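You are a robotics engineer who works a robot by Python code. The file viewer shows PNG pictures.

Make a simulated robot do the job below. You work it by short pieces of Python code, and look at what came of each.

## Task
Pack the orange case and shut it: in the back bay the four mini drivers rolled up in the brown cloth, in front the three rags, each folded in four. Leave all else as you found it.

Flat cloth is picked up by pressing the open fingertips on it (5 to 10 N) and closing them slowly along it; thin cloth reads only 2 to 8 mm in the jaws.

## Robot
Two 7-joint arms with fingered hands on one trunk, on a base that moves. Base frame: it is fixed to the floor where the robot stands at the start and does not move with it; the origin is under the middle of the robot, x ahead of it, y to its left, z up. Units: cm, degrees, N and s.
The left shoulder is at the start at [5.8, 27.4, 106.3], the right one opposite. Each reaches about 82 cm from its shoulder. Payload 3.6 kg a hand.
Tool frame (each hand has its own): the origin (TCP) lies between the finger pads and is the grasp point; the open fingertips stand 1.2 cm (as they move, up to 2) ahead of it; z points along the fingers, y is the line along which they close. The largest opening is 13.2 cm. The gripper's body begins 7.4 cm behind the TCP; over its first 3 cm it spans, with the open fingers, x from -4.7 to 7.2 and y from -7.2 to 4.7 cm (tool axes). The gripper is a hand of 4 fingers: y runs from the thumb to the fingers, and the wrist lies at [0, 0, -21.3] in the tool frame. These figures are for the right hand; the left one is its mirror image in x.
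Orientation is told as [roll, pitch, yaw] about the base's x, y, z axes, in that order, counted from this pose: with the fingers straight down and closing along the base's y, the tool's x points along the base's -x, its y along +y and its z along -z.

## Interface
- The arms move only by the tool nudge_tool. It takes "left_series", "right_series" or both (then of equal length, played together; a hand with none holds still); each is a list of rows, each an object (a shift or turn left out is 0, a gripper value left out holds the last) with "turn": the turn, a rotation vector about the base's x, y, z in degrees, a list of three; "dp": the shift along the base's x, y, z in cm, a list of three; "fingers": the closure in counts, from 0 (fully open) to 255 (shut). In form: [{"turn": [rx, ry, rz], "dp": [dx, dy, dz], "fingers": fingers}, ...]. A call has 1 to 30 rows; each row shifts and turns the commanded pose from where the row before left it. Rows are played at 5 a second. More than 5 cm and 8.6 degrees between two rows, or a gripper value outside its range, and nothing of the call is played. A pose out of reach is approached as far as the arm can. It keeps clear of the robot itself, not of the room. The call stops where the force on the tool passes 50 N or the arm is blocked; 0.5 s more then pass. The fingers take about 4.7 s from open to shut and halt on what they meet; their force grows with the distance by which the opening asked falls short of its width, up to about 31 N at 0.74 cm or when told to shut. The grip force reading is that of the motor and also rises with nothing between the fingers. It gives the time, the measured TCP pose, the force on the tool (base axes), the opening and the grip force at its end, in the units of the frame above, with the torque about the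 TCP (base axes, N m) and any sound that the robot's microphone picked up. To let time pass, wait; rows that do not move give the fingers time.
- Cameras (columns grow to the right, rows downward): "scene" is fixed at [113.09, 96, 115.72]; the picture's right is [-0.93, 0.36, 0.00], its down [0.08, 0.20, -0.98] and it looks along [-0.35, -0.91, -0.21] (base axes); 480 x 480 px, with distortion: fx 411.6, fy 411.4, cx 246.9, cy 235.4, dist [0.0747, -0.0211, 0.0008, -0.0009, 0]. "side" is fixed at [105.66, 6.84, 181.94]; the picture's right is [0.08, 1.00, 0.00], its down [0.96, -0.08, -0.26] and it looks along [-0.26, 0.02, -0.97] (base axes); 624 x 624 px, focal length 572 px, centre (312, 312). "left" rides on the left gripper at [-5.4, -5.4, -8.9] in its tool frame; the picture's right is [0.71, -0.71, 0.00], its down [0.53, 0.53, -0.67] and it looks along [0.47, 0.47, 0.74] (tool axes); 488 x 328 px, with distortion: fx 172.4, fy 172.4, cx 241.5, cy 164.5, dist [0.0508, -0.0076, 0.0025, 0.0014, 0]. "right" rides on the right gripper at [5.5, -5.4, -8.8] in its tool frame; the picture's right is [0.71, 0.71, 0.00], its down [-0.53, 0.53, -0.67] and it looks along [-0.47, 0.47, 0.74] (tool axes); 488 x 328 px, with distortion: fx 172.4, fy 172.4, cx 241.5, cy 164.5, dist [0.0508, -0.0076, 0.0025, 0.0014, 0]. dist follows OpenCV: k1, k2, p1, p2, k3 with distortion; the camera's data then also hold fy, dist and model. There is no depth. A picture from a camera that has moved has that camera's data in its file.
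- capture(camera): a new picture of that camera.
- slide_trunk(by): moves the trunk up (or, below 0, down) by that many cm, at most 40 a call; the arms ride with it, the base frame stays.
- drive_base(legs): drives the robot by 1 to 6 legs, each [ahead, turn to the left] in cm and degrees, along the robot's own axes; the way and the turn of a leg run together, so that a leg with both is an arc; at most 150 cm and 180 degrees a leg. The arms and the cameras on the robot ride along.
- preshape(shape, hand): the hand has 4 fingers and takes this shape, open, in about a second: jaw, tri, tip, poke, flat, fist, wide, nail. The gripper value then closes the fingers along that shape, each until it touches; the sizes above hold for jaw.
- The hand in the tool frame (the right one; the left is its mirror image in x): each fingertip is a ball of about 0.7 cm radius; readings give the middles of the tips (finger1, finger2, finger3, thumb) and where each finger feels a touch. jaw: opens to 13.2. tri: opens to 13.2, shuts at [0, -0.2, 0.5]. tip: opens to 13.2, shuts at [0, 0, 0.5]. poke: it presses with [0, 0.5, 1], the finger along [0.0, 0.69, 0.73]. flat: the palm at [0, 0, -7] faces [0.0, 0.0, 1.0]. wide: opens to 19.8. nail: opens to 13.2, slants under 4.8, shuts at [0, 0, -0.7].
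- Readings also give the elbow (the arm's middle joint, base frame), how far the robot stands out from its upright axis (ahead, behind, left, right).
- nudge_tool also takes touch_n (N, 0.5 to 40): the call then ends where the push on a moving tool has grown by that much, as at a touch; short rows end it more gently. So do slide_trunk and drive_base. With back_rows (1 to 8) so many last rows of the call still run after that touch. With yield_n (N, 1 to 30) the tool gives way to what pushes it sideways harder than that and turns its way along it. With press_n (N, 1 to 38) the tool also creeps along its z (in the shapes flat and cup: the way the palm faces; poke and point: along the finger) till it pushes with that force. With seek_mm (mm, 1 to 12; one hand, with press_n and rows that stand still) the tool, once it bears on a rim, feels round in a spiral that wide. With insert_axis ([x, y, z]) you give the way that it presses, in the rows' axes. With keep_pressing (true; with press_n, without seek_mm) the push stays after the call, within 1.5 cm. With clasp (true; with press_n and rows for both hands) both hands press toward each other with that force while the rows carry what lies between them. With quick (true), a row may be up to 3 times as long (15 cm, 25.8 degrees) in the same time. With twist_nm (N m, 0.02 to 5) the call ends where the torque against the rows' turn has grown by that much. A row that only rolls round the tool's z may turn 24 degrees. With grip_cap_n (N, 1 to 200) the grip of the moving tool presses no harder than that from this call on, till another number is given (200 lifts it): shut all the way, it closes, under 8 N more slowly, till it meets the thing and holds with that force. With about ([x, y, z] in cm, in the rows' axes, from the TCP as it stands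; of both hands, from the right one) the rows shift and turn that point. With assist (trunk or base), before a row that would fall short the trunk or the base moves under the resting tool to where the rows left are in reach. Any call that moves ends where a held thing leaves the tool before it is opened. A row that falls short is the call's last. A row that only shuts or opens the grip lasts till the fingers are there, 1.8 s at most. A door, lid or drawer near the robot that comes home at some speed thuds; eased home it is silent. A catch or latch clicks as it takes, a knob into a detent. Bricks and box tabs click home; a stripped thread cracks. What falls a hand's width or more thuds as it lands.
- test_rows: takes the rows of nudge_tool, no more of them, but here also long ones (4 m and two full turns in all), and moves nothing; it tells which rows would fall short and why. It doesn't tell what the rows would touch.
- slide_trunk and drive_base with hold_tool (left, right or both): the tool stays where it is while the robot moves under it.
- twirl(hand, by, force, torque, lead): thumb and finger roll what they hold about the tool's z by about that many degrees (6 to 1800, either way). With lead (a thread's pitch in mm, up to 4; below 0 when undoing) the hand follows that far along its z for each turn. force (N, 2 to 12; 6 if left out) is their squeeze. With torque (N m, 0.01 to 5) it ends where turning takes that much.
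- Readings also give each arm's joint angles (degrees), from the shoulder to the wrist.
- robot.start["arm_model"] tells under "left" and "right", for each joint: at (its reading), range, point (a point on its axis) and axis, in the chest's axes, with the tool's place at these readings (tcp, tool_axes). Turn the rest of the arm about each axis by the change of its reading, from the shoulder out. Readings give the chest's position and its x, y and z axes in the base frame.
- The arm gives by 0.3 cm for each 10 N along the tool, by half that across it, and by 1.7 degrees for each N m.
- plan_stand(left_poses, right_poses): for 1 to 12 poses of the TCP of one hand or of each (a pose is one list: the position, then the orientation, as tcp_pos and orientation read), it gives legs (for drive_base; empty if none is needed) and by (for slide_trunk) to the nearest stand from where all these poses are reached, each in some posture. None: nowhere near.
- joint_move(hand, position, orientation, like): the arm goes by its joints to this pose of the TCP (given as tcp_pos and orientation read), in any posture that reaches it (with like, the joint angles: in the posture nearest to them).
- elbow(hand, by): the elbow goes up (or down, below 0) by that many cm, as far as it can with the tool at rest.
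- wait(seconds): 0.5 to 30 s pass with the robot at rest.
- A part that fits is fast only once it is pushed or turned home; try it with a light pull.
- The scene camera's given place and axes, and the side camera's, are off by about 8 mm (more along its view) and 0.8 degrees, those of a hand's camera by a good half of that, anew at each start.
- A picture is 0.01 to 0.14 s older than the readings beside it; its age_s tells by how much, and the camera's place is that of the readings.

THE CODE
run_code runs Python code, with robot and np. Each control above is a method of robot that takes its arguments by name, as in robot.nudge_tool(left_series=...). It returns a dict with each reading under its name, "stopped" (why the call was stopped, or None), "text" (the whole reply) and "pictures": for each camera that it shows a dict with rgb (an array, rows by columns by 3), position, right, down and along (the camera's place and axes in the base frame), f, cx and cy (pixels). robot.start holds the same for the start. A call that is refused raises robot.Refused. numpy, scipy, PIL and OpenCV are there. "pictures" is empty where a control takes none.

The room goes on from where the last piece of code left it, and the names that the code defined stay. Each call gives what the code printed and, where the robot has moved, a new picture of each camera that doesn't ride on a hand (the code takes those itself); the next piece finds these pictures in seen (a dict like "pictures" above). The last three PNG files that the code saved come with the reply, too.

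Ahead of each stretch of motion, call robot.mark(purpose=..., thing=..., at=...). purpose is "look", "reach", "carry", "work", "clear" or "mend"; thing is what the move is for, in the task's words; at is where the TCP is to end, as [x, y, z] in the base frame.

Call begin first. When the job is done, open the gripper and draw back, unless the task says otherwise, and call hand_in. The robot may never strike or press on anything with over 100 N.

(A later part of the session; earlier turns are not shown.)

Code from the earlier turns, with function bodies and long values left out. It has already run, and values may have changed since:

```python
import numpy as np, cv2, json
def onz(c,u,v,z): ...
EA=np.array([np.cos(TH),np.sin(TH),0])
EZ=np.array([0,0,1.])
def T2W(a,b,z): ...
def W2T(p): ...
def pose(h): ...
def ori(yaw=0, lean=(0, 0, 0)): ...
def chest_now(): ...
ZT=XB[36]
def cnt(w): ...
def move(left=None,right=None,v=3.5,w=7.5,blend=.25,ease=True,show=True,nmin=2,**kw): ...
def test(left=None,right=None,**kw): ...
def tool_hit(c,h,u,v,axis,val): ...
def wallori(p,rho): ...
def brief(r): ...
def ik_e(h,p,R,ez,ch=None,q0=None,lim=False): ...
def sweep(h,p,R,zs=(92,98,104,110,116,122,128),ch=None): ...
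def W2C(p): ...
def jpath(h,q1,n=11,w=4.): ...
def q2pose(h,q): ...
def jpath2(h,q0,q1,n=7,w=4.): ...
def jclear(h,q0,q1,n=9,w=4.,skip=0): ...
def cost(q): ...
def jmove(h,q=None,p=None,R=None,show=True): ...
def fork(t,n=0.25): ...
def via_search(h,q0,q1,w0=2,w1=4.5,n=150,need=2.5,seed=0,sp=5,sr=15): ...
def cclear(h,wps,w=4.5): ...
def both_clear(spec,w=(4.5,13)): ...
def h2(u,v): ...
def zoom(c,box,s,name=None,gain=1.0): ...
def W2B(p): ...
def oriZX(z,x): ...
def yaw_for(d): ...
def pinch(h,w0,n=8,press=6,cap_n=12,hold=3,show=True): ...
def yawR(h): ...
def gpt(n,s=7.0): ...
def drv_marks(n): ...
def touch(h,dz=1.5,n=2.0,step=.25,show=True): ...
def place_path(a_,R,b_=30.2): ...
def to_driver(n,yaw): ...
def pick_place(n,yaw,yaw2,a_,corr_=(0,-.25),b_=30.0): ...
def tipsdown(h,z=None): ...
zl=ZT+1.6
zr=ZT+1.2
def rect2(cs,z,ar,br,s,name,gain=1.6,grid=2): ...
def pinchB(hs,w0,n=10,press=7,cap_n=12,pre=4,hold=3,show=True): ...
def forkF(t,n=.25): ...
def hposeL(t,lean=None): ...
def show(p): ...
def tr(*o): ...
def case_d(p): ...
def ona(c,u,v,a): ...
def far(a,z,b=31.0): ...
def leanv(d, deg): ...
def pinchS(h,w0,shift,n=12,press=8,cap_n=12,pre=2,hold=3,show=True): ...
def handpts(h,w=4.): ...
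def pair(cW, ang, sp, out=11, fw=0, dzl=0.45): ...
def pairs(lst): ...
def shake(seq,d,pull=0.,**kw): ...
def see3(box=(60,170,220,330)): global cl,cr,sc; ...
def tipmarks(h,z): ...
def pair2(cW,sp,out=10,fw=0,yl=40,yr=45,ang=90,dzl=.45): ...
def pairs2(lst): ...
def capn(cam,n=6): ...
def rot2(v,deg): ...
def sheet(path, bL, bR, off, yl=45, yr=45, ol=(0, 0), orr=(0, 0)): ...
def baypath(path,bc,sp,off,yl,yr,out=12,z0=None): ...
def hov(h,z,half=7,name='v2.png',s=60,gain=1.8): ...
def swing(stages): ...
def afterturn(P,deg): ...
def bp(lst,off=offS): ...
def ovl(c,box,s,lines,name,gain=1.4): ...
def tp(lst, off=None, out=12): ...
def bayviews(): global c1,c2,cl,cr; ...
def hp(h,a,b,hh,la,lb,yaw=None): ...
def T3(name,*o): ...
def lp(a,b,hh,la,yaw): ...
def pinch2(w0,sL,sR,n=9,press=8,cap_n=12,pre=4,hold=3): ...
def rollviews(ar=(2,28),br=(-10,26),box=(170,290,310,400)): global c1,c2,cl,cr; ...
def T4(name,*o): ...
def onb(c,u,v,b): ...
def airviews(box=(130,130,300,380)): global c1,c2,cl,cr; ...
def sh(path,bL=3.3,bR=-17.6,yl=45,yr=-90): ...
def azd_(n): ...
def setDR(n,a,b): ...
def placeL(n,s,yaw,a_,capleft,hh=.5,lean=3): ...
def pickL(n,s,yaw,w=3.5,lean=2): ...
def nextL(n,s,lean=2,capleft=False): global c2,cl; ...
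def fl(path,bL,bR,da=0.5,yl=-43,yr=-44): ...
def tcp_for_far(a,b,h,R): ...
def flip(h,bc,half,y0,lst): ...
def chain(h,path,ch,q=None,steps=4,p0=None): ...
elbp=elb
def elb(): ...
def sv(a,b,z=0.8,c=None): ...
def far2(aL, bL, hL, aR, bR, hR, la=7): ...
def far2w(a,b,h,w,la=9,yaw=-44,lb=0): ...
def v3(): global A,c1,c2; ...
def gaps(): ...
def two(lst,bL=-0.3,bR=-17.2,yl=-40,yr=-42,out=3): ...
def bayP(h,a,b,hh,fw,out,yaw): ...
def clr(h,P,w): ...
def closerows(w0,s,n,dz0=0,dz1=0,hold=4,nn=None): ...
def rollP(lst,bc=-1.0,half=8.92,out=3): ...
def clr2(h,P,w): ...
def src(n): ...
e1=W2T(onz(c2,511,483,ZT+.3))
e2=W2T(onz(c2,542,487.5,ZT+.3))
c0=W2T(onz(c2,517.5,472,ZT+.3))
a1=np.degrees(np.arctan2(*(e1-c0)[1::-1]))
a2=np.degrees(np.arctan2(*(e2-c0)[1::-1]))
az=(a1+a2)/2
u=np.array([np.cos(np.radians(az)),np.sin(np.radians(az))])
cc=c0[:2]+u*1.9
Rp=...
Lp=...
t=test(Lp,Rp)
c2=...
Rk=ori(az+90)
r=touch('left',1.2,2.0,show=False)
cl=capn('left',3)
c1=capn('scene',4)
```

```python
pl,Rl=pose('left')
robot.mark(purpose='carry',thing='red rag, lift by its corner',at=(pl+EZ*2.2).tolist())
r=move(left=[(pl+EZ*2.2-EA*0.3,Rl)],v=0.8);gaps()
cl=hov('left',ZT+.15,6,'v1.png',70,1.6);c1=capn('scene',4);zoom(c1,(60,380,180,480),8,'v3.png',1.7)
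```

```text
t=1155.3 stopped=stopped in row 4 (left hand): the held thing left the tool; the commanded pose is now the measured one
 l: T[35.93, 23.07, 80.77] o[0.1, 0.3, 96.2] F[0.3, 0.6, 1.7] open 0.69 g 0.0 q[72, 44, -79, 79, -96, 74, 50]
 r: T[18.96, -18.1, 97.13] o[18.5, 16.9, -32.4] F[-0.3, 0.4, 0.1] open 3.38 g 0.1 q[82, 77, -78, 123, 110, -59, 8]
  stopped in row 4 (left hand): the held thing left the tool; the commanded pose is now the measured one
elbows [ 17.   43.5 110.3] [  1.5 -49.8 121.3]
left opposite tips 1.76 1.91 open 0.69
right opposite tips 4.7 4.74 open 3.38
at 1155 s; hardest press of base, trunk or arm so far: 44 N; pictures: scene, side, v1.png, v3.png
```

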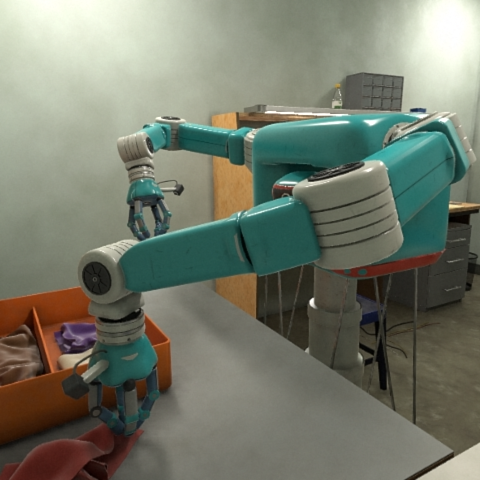

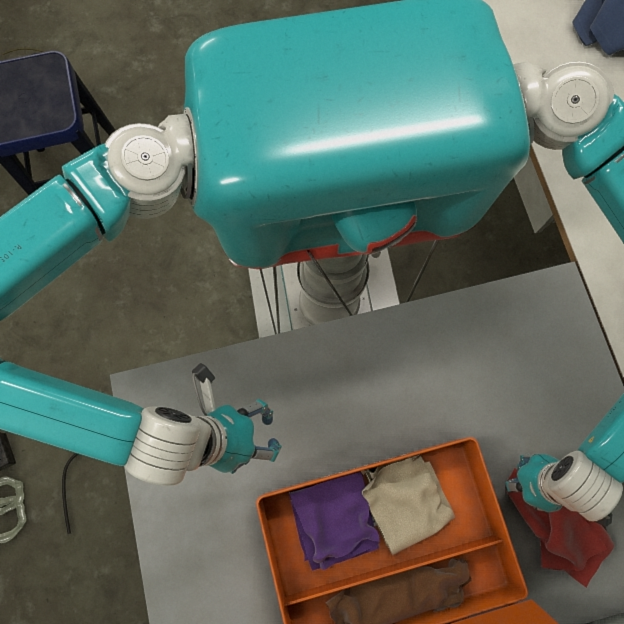

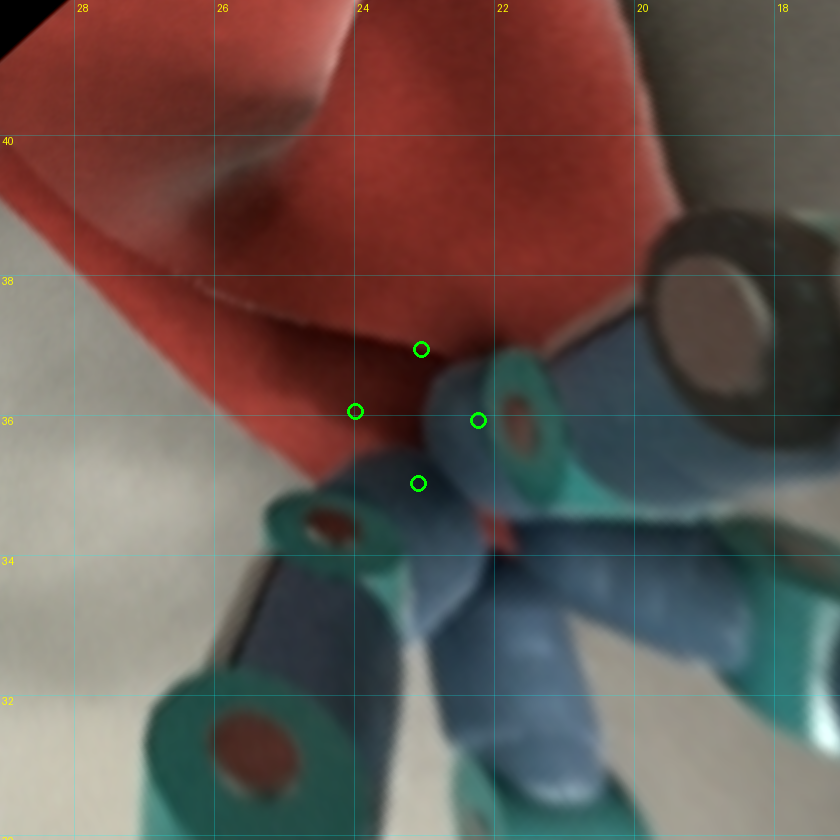

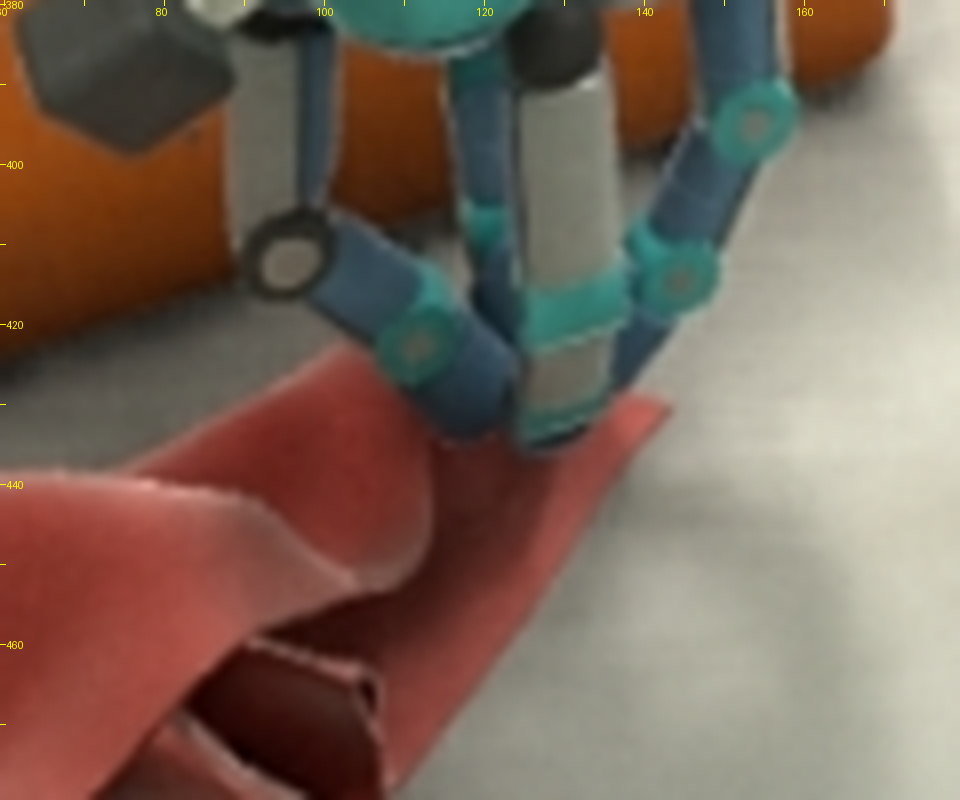

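```python
c=W2T(onz(c1,143.5,430.6,ZT+.15));print(c)
robot.mark(purpose='mend',thing='red rag, pinch its corner again',at=T2W(36.2,22.7,zl).tolist())
r=move(left=[(T2W(35.2,22.8,zl+1.0),Rk,2.4),(T2W(35.6,22.8,zl+0.5),Rk)],v=0.4,show=False)
cl=hov('left',ZT+.15,5,'v1.png',85,1.6);c1=capn('scene',4);zoom(c1,(80,390,170,470),10,'v3.png',1.7)
```

```text
[33.50120692 23.22454868 78.01186156]
at 1157 s; hardest press of base, trunk or arm so far: 44 N; pictures: scene, side, v1.png, v3.png
```

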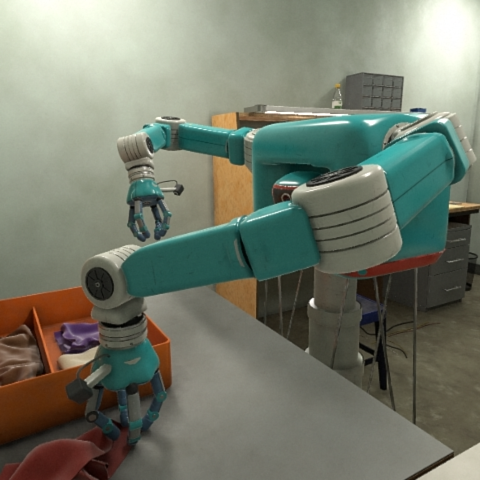

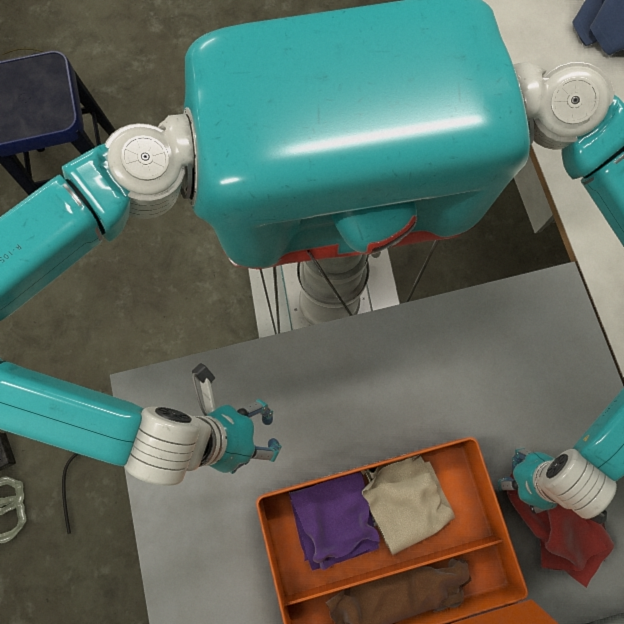

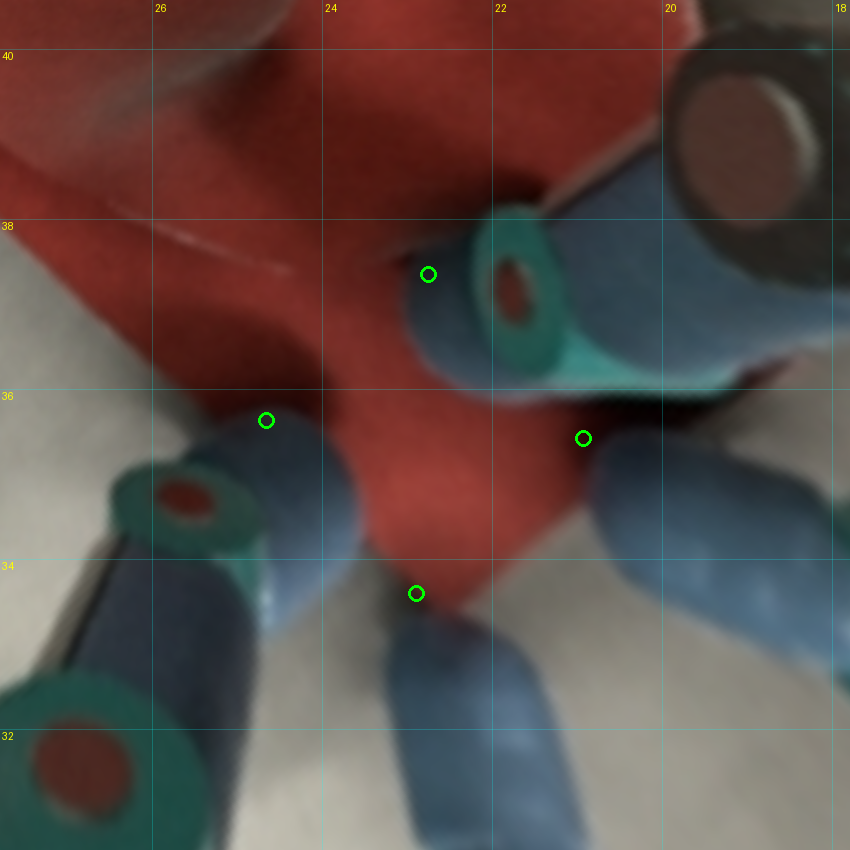

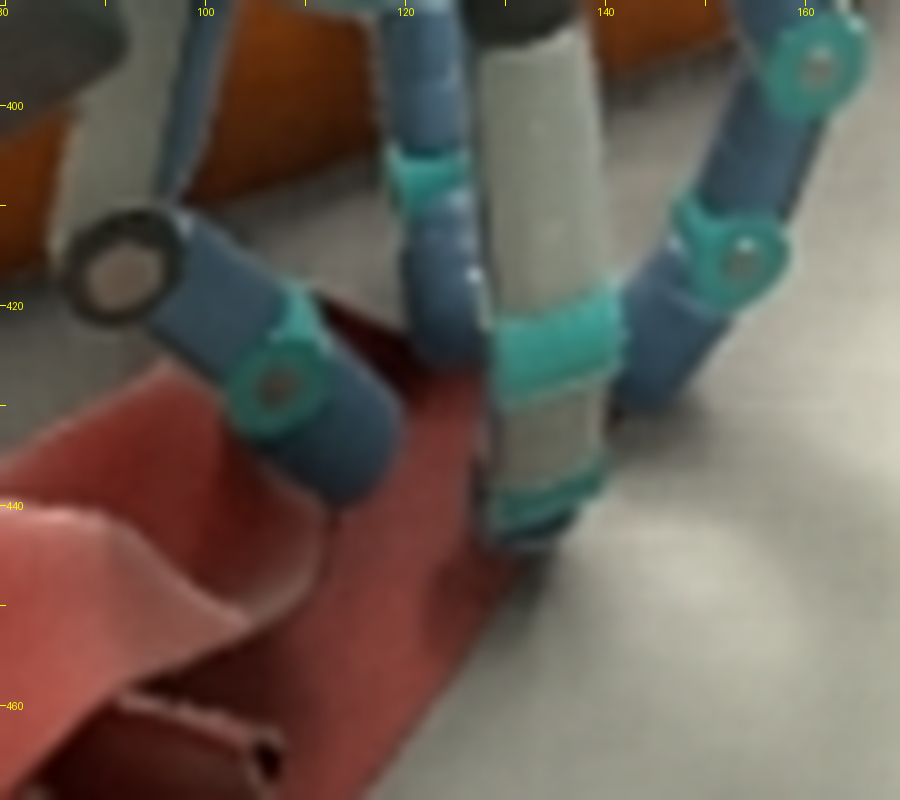

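```python
r=move(left=[(T2W(36.0,22.5,zl+0.4),Rk)],v=0.4,show=False)
r=touch('left',1.2,2.0,show=False);print(W2T(pose('left')[0]).round(2),r['stopped'])
pinchS('left',2.4,(0.0,0.0),n=9,cap_n=13);gaps()
cl=capn('left',3);zoom(cl,(150,60,340,230),5,'v2.png',1.6);c1=capn('scene',4);zoom(c1,(60,380,180,480),8,'v3.png',1.7)
```

```text
[36.03 22.49 79.75] stopped in row 3 (left hand): the force on the tool changed by as much as was asked; the commanded pose now lies on the row's line, as far along as the tool got
t=1162.7 stopped=None
 l: T[36.08, 22.48, 79.3] o[-0.2, -0.1, 96.3] F[1.3, 0.0, 6.2] open 1.43 g 12.7 q[71, 42, -80, 77, -98, 73, 50]
 r: T[18.93, -18.11, 97.12] o[18.5, 16.9, -32.4] F[-0.4, 0.4, 0.1] open 3.38 g 0.1 q[82, 77, -78, 123, 110, -59, 8]
  left_mean force: [0.32, 0.34, 6.66]
  right_mean force: [-0.35, 0.38, 0.03]
elbows [ 17.2  42.7 109.4] [  1.5 -49.8 121.3]
left opposite tips 1.02 1.3 open 1.43
right opposite tips 4.7 4.74 open 3.38
at 1163 s; hardest press of base, trunk or arm so far: 44 N; pictures: scene, side, v2.png, v3.png
```

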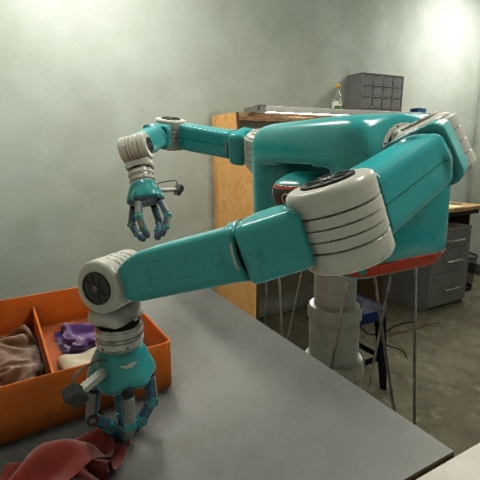

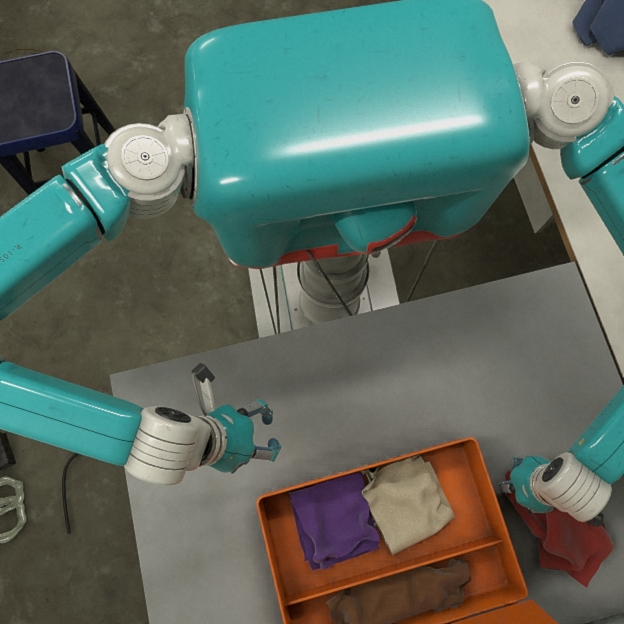

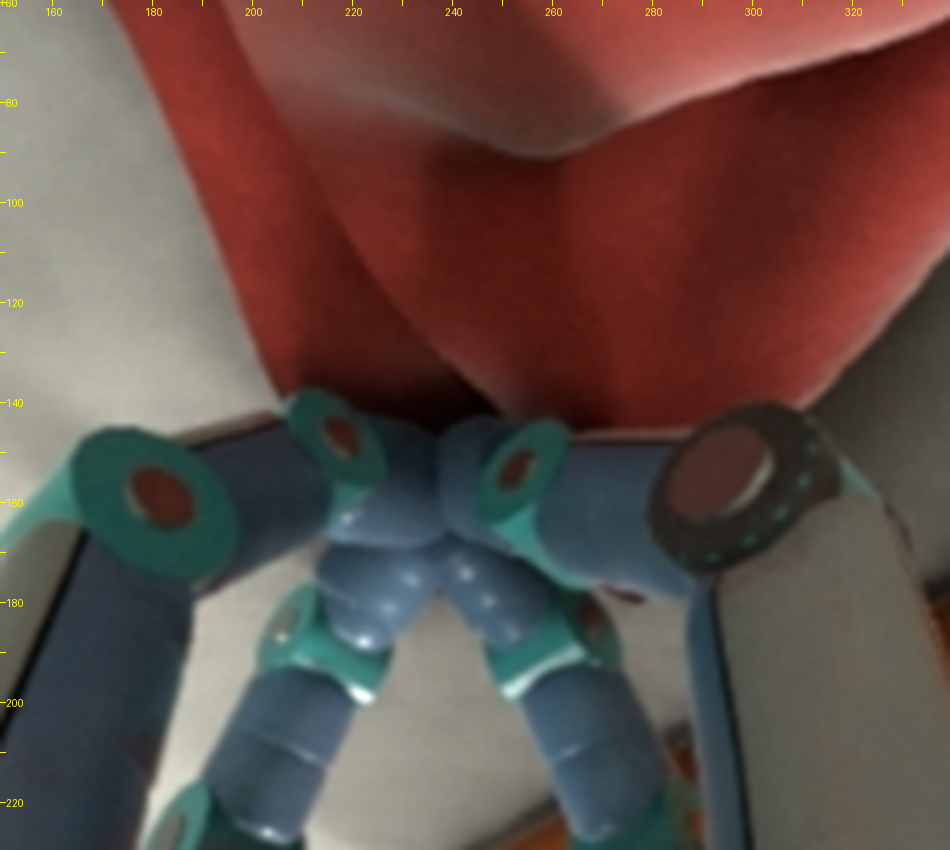

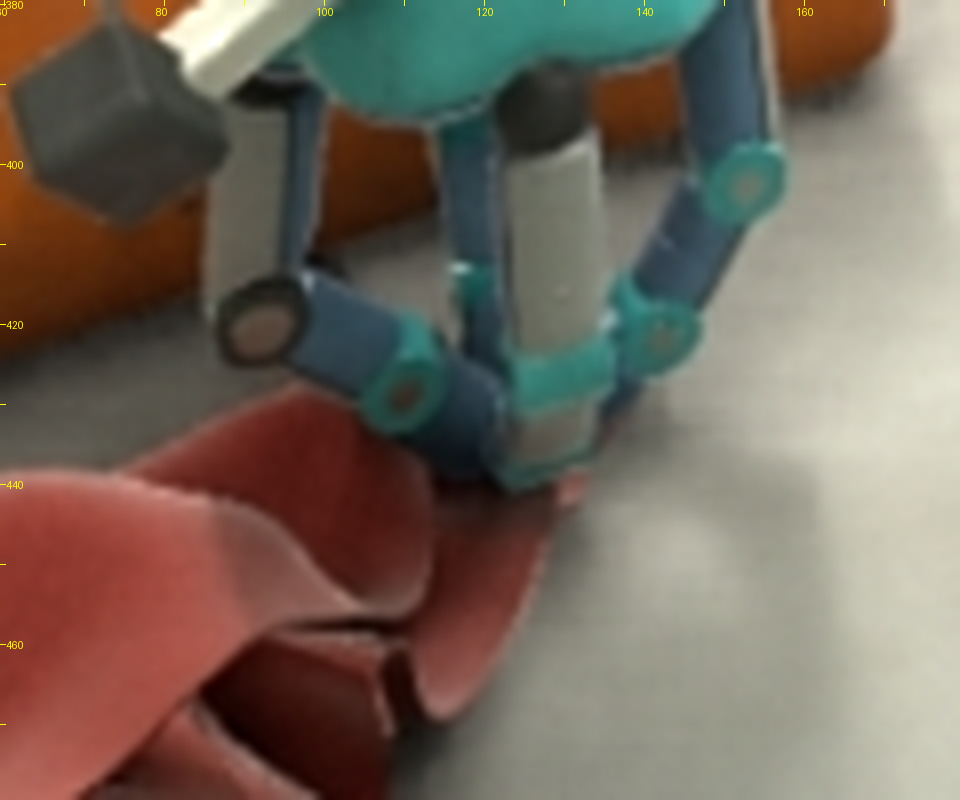

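```python
pl,Rl=pose('left')
robot.mark(purpose='carry',thing='red rag, lift by its corner',at=(pl+EZ*3).tolist())
r=move(left=[(pl+EZ*3+EA*0.3,Rl)],v=0.7);gaps()
cl=hov('left',ZT+.15,6,'v1.png',70,1.6);c1=capn('scene',4);zoom(c1,(60,370,180,480),8,'v3.png',1.7)
```

```text
t=1163.8 stopped=stopped in row 5 (left hand): the held thing left the tool; the commanded pose is now the measured one
 l: T[36.21, 22.56, 80.81] o[0.0, -0.2, 96.3] F[0.4, 0.4, 1.8] open 0.67 g 0.2 q[72, 43, -80, 78, -97, 75, 51]
 r: T[18.96, -18.11, 97.13] o[18.5, 16.9, -32.4] F[-0.4, 0.4, 0.1] open 3.38 g 0.1 q[82, 77, -78, 123, 110, -59, 8]
  stopped in row 5 (left hand): the held thing left the tool; the commanded pose is now the measured one
elbows [ 17.2  43.  110.2] [  1.5 -49.8 121.3]
left opposite tips 1.7 1.86 open 0.67
right opposite tips 4.7 4.74 open 3.38
at 1164 s; hardest press of base, trunk or arm so far: 44 N; pictures: scene, side, v1.png, v3.png
```

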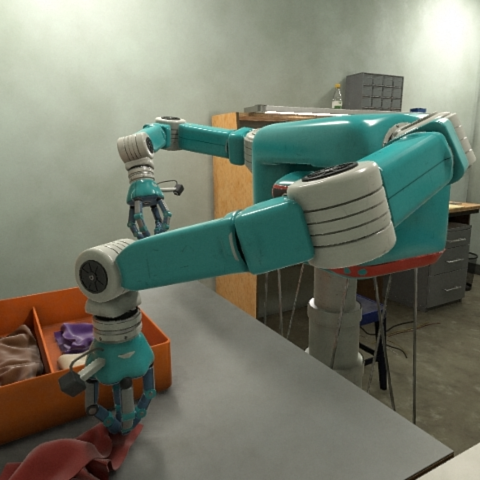

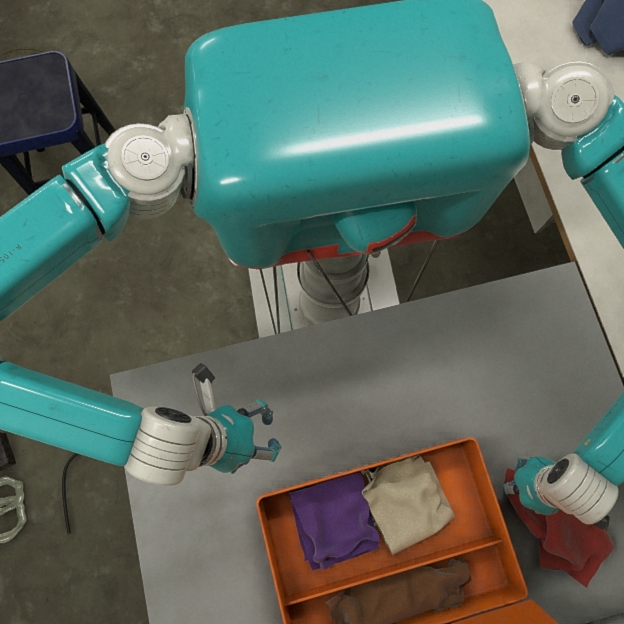

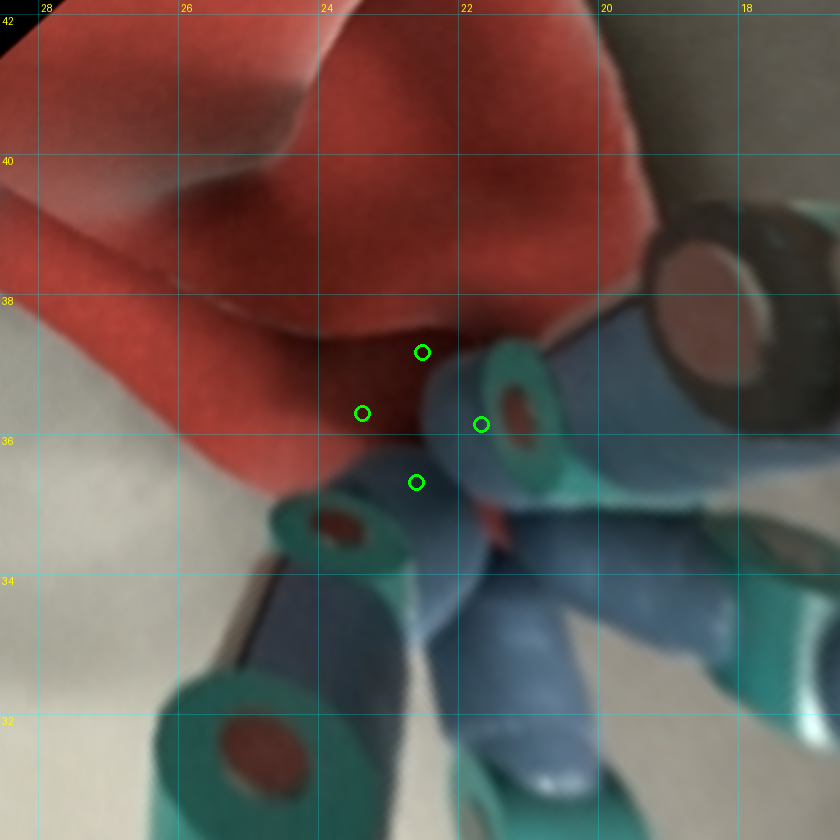

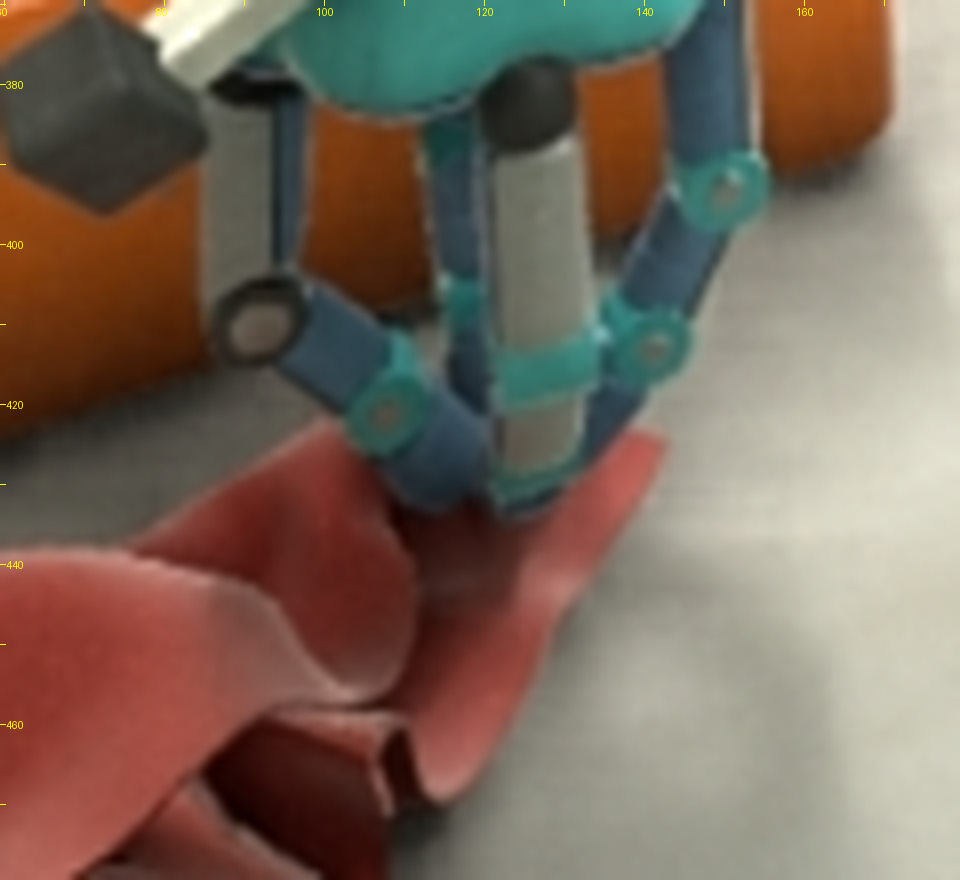

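```python
robot.mark(purpose='mend',thing='red rag, pinch its corner again',at=T2W(36.5,22.5,zl).tolist())
r=move(left=[(T2W(35.4,22.5,zl+1.5),Rk,3.7),(T2W(35.0,22.5,zl+0.9),Rk)],v=0.3,show=False)
cl=hov('left',ZT+.3,5.5,'v1.png',80,1.6);c1=capn('scene',4);zoom(c1,(80,390,170,480),10,'v3.png',1.7);zoom(cl,(150,40,340,230),5,'v2.png',1.6)
```

```text
at 1166 s; hardest press of base, trunk or arm so far: 44 N; pictures: scene, side, v1.png, v3.png, v2.png
```

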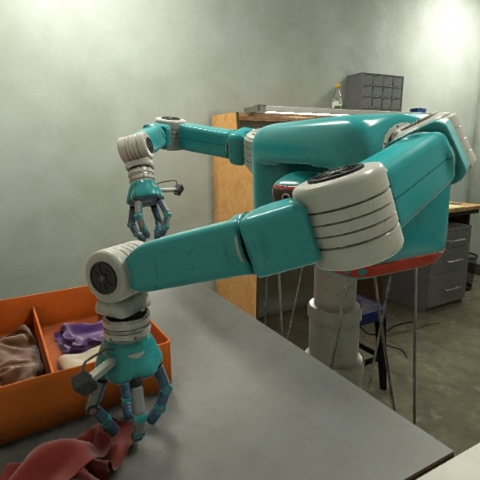

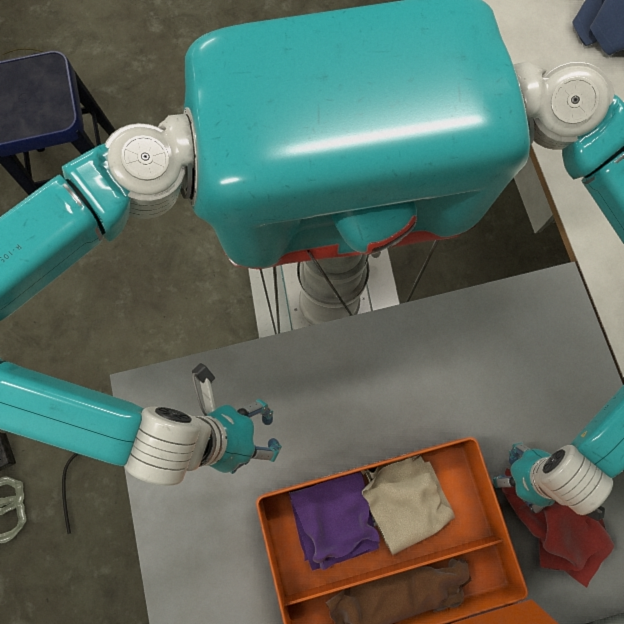

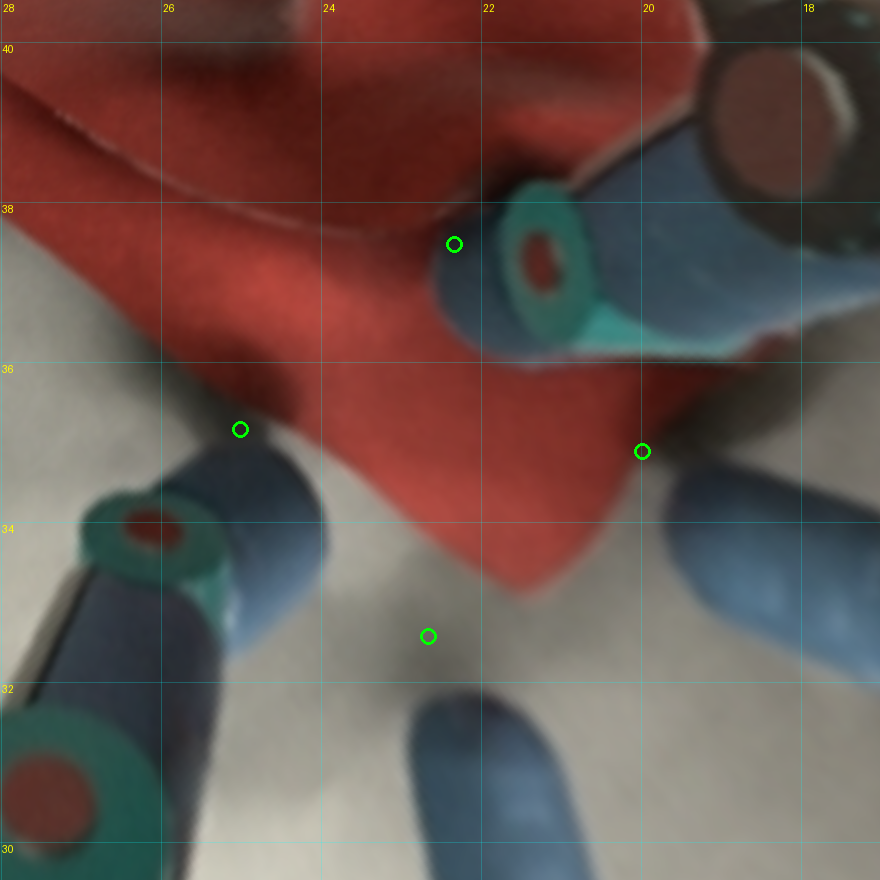

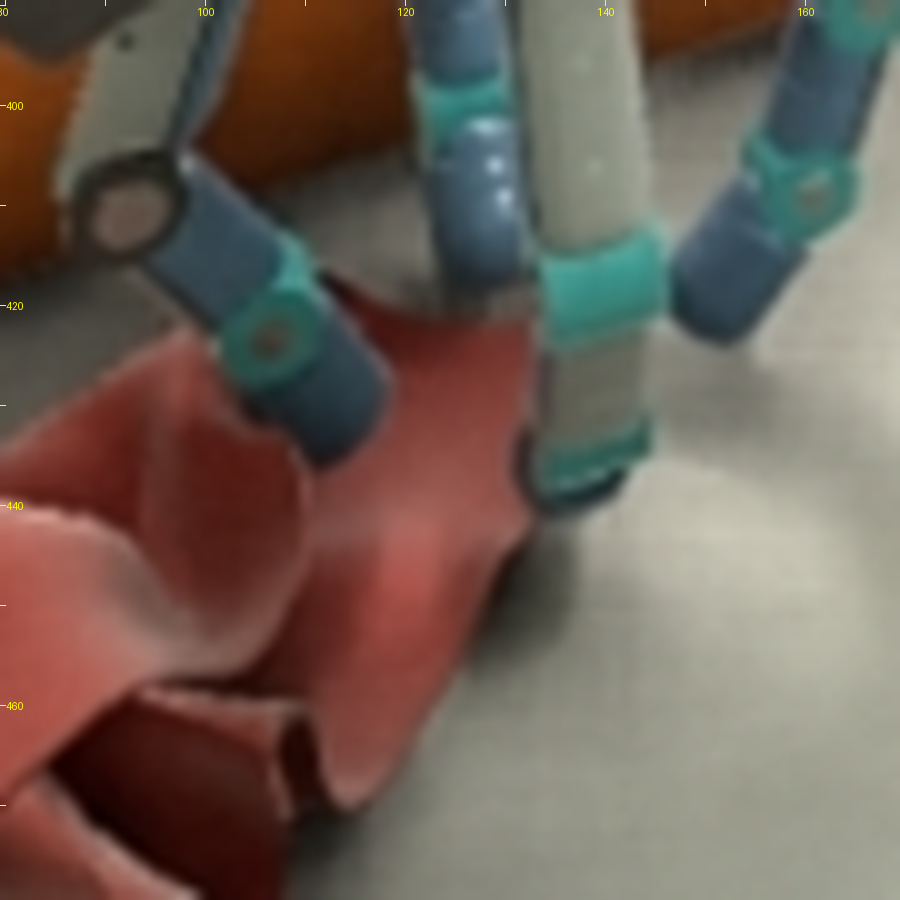

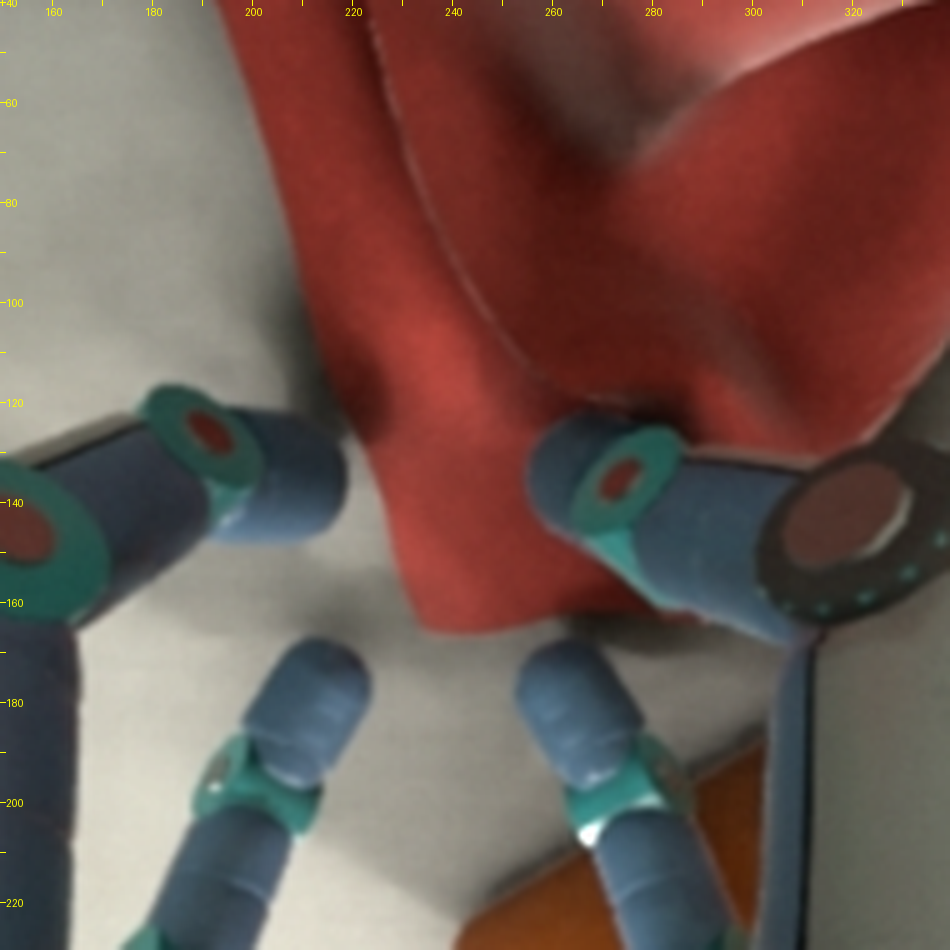

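```python
r=move(left=[(T2W(36.45,22.0,zl+0.8),Rk),(T2W(36.5,22.0,zl+0.15),Rk)],v=0.4,blend=0.1,show=False)
cl0=capn('left',3);zoom(cl0,(150,40,340,230),5,'v1.png',1.6)
pinchS('left',3.7,(0.0,0.0),n=12,cap_n=13,press=8,pre=4);gaps()
cl=capn('left',3);zoom(cl,(150,60,340,230),5,'v2.png',1.6);c1=capn('scene',4);zoom(c1,(60,380,180,480),8,'v3.png',1.7)
```

```text
t=1173.9 stopped=None
 l: T[36.5, 21.96, 79.43] o[-0.1, 0.3, 96.3] F[-0.1, 0.4, 8.3] open 1.86 g 12.6 q[71, 41, -80, 75, -97, 73, 50]
 r: T[18.9, -18.11, 97.15] o[18.5, 16.9, -32.4] F[-0.4, 0.4, 0.1] open 3.38 g 0.0 q[82, 77, -78, 123, 110, -59, 8]
  left_mean force: [0.14, 0.65, 7.47]
  right_mean force: [-0.34, 0.49, 0.07]
elbows [ 17.3  42.2 109.3] [  1.5 -49.8 121.3]
left opposite tips 1.57 1.66 open 1.86
right opposite tips 4.7 4.74 open 3.38
at 1174 s; hardest press of base, trunk or arm so far: 44 N; pictures: scene, side, v1.png, v2.png, v3.png
```

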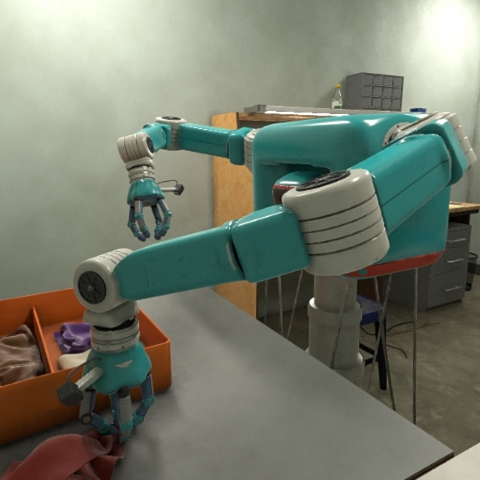

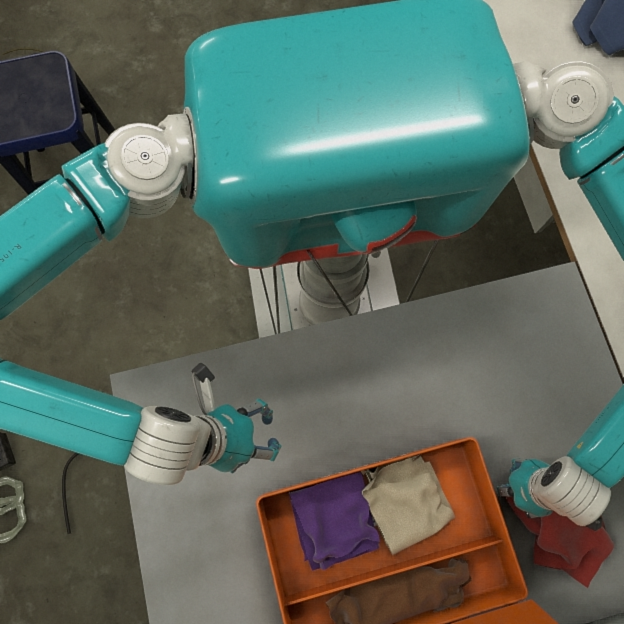

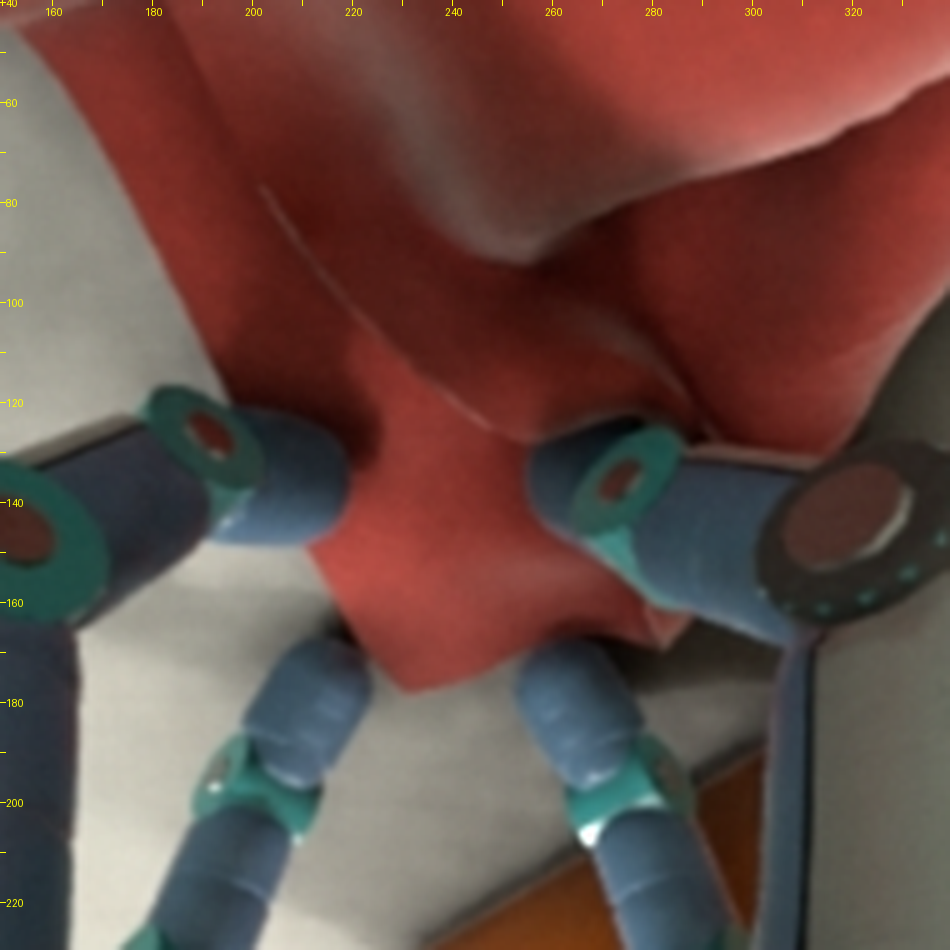

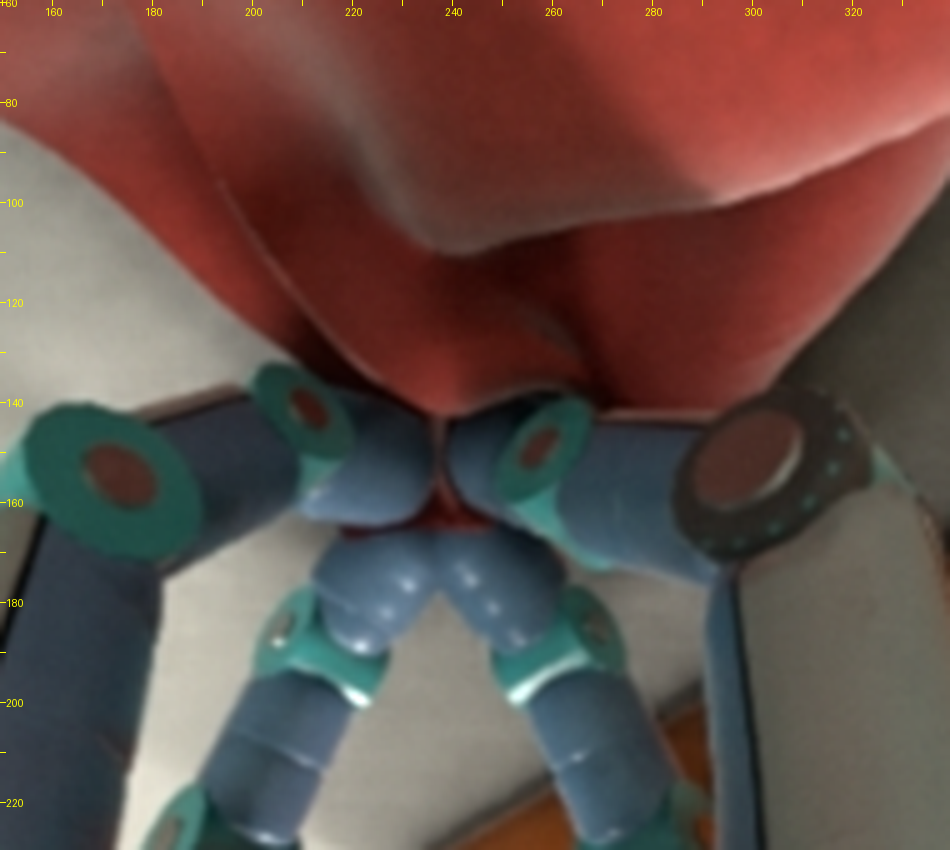

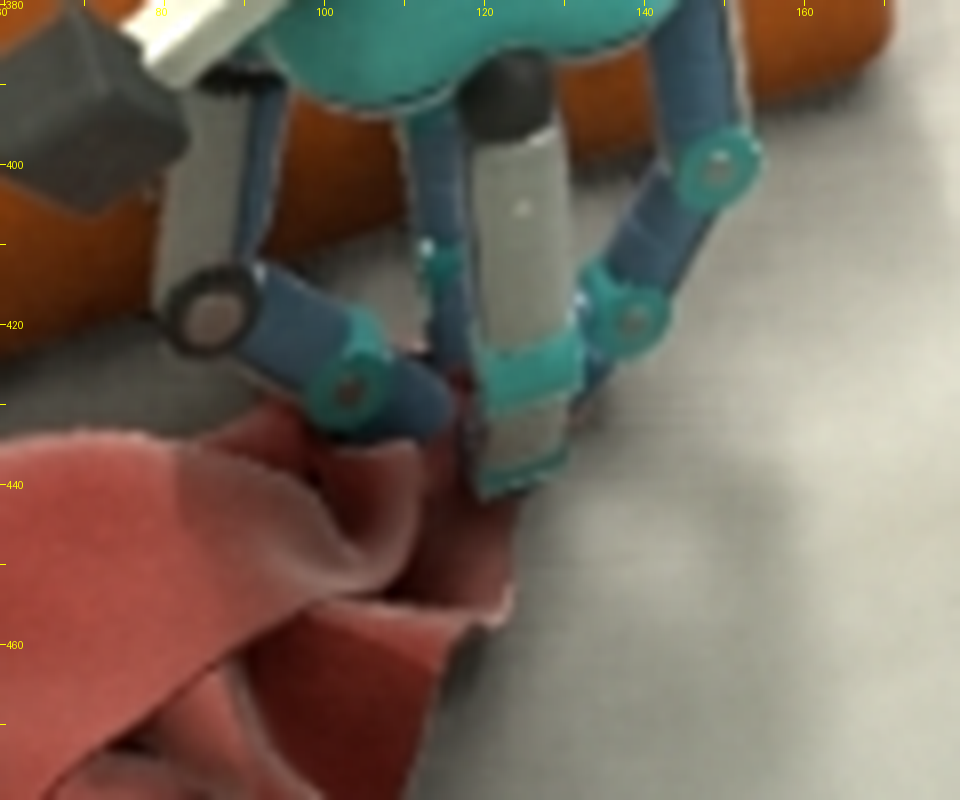

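```python
pl,Rl=pose('left')
robot.mark(purpose='carry',thing='red rag, lift by its corner',at=T2W(16,11,zl+37).tolist())
r=move(left=[(T2W(36.8,22.6,zl+5),Rl)],v=0.9);gaps()
if not r['stopped'] and r['left_opening']>0.9:
    Lp=[(T2W(36,25,zl+16),ori(85)),(T2W(30,24,zl+29),ori(75)),(T2W(21,17,zl+36),ori(65,leanv((0,1),4))),(T2W(16,11,zl+37),ori(60,leanv((0,1),6)))]
    t=test(Lp)
    for q,e1_,e2_,el in chain('left',Lp,chest_now(),p0=pose('left')):print(q.round(0),round(e1_,1),elbp('left',q,chest_now()))
    c1=capn('scene',3);zoom(c1,(20,330,200,480),6,'v3.png',1.6)
```

```text
t=1175.8 stopped=None
 l: T[36.75, 22.65, 84.13] o[0.1, 0.3, 96.3] F[0.5, 0.6, 1.6] open 1.84 g 12.8 q[74, 45, -78, 79, -94, 78, 50]
 r: T[18.97, -18.1, 97.12] o[18.5, 16.9, -32.4] F[-0.4, 0.5, 0.1] open 3.38 g 0.0 q[82, 77, -78, 123, 110, -59, 8]
elbows [ 17.4  43.4 111.9] [  1.5 -49.8 121.3]
left opposite tips 1.57 1.66 open 1.84
right opposite tips 4.7 4.74 open 3.38
16 rows: every row is in reach
left fingertips at the last pose, as now bent (base frame): [[93.4, 28.7, 116.2], [92.4, 28.1, 116.3], [92.9, 27.3, 116.4], [94.1, 27.4, 116.2]]
[ 82.  53. -73.  86. -87.  88.  48.] 0.0 [16. 46. 40.]
[ 93.  60. -66.  97. -76. 100.  47.] 0.0 [14. 48. 46.]
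[102.  57. -60. 108. -64. 101.  57.] 0.0 [14. 45. 50.]
[107.  50. -58. 111. -61.  97.  64.] 0.0 [16. 41. 52.]
at 1176 s; hardest press of base, trunk or arm so far: 44 N; pictures: scene, side, v3.png
```

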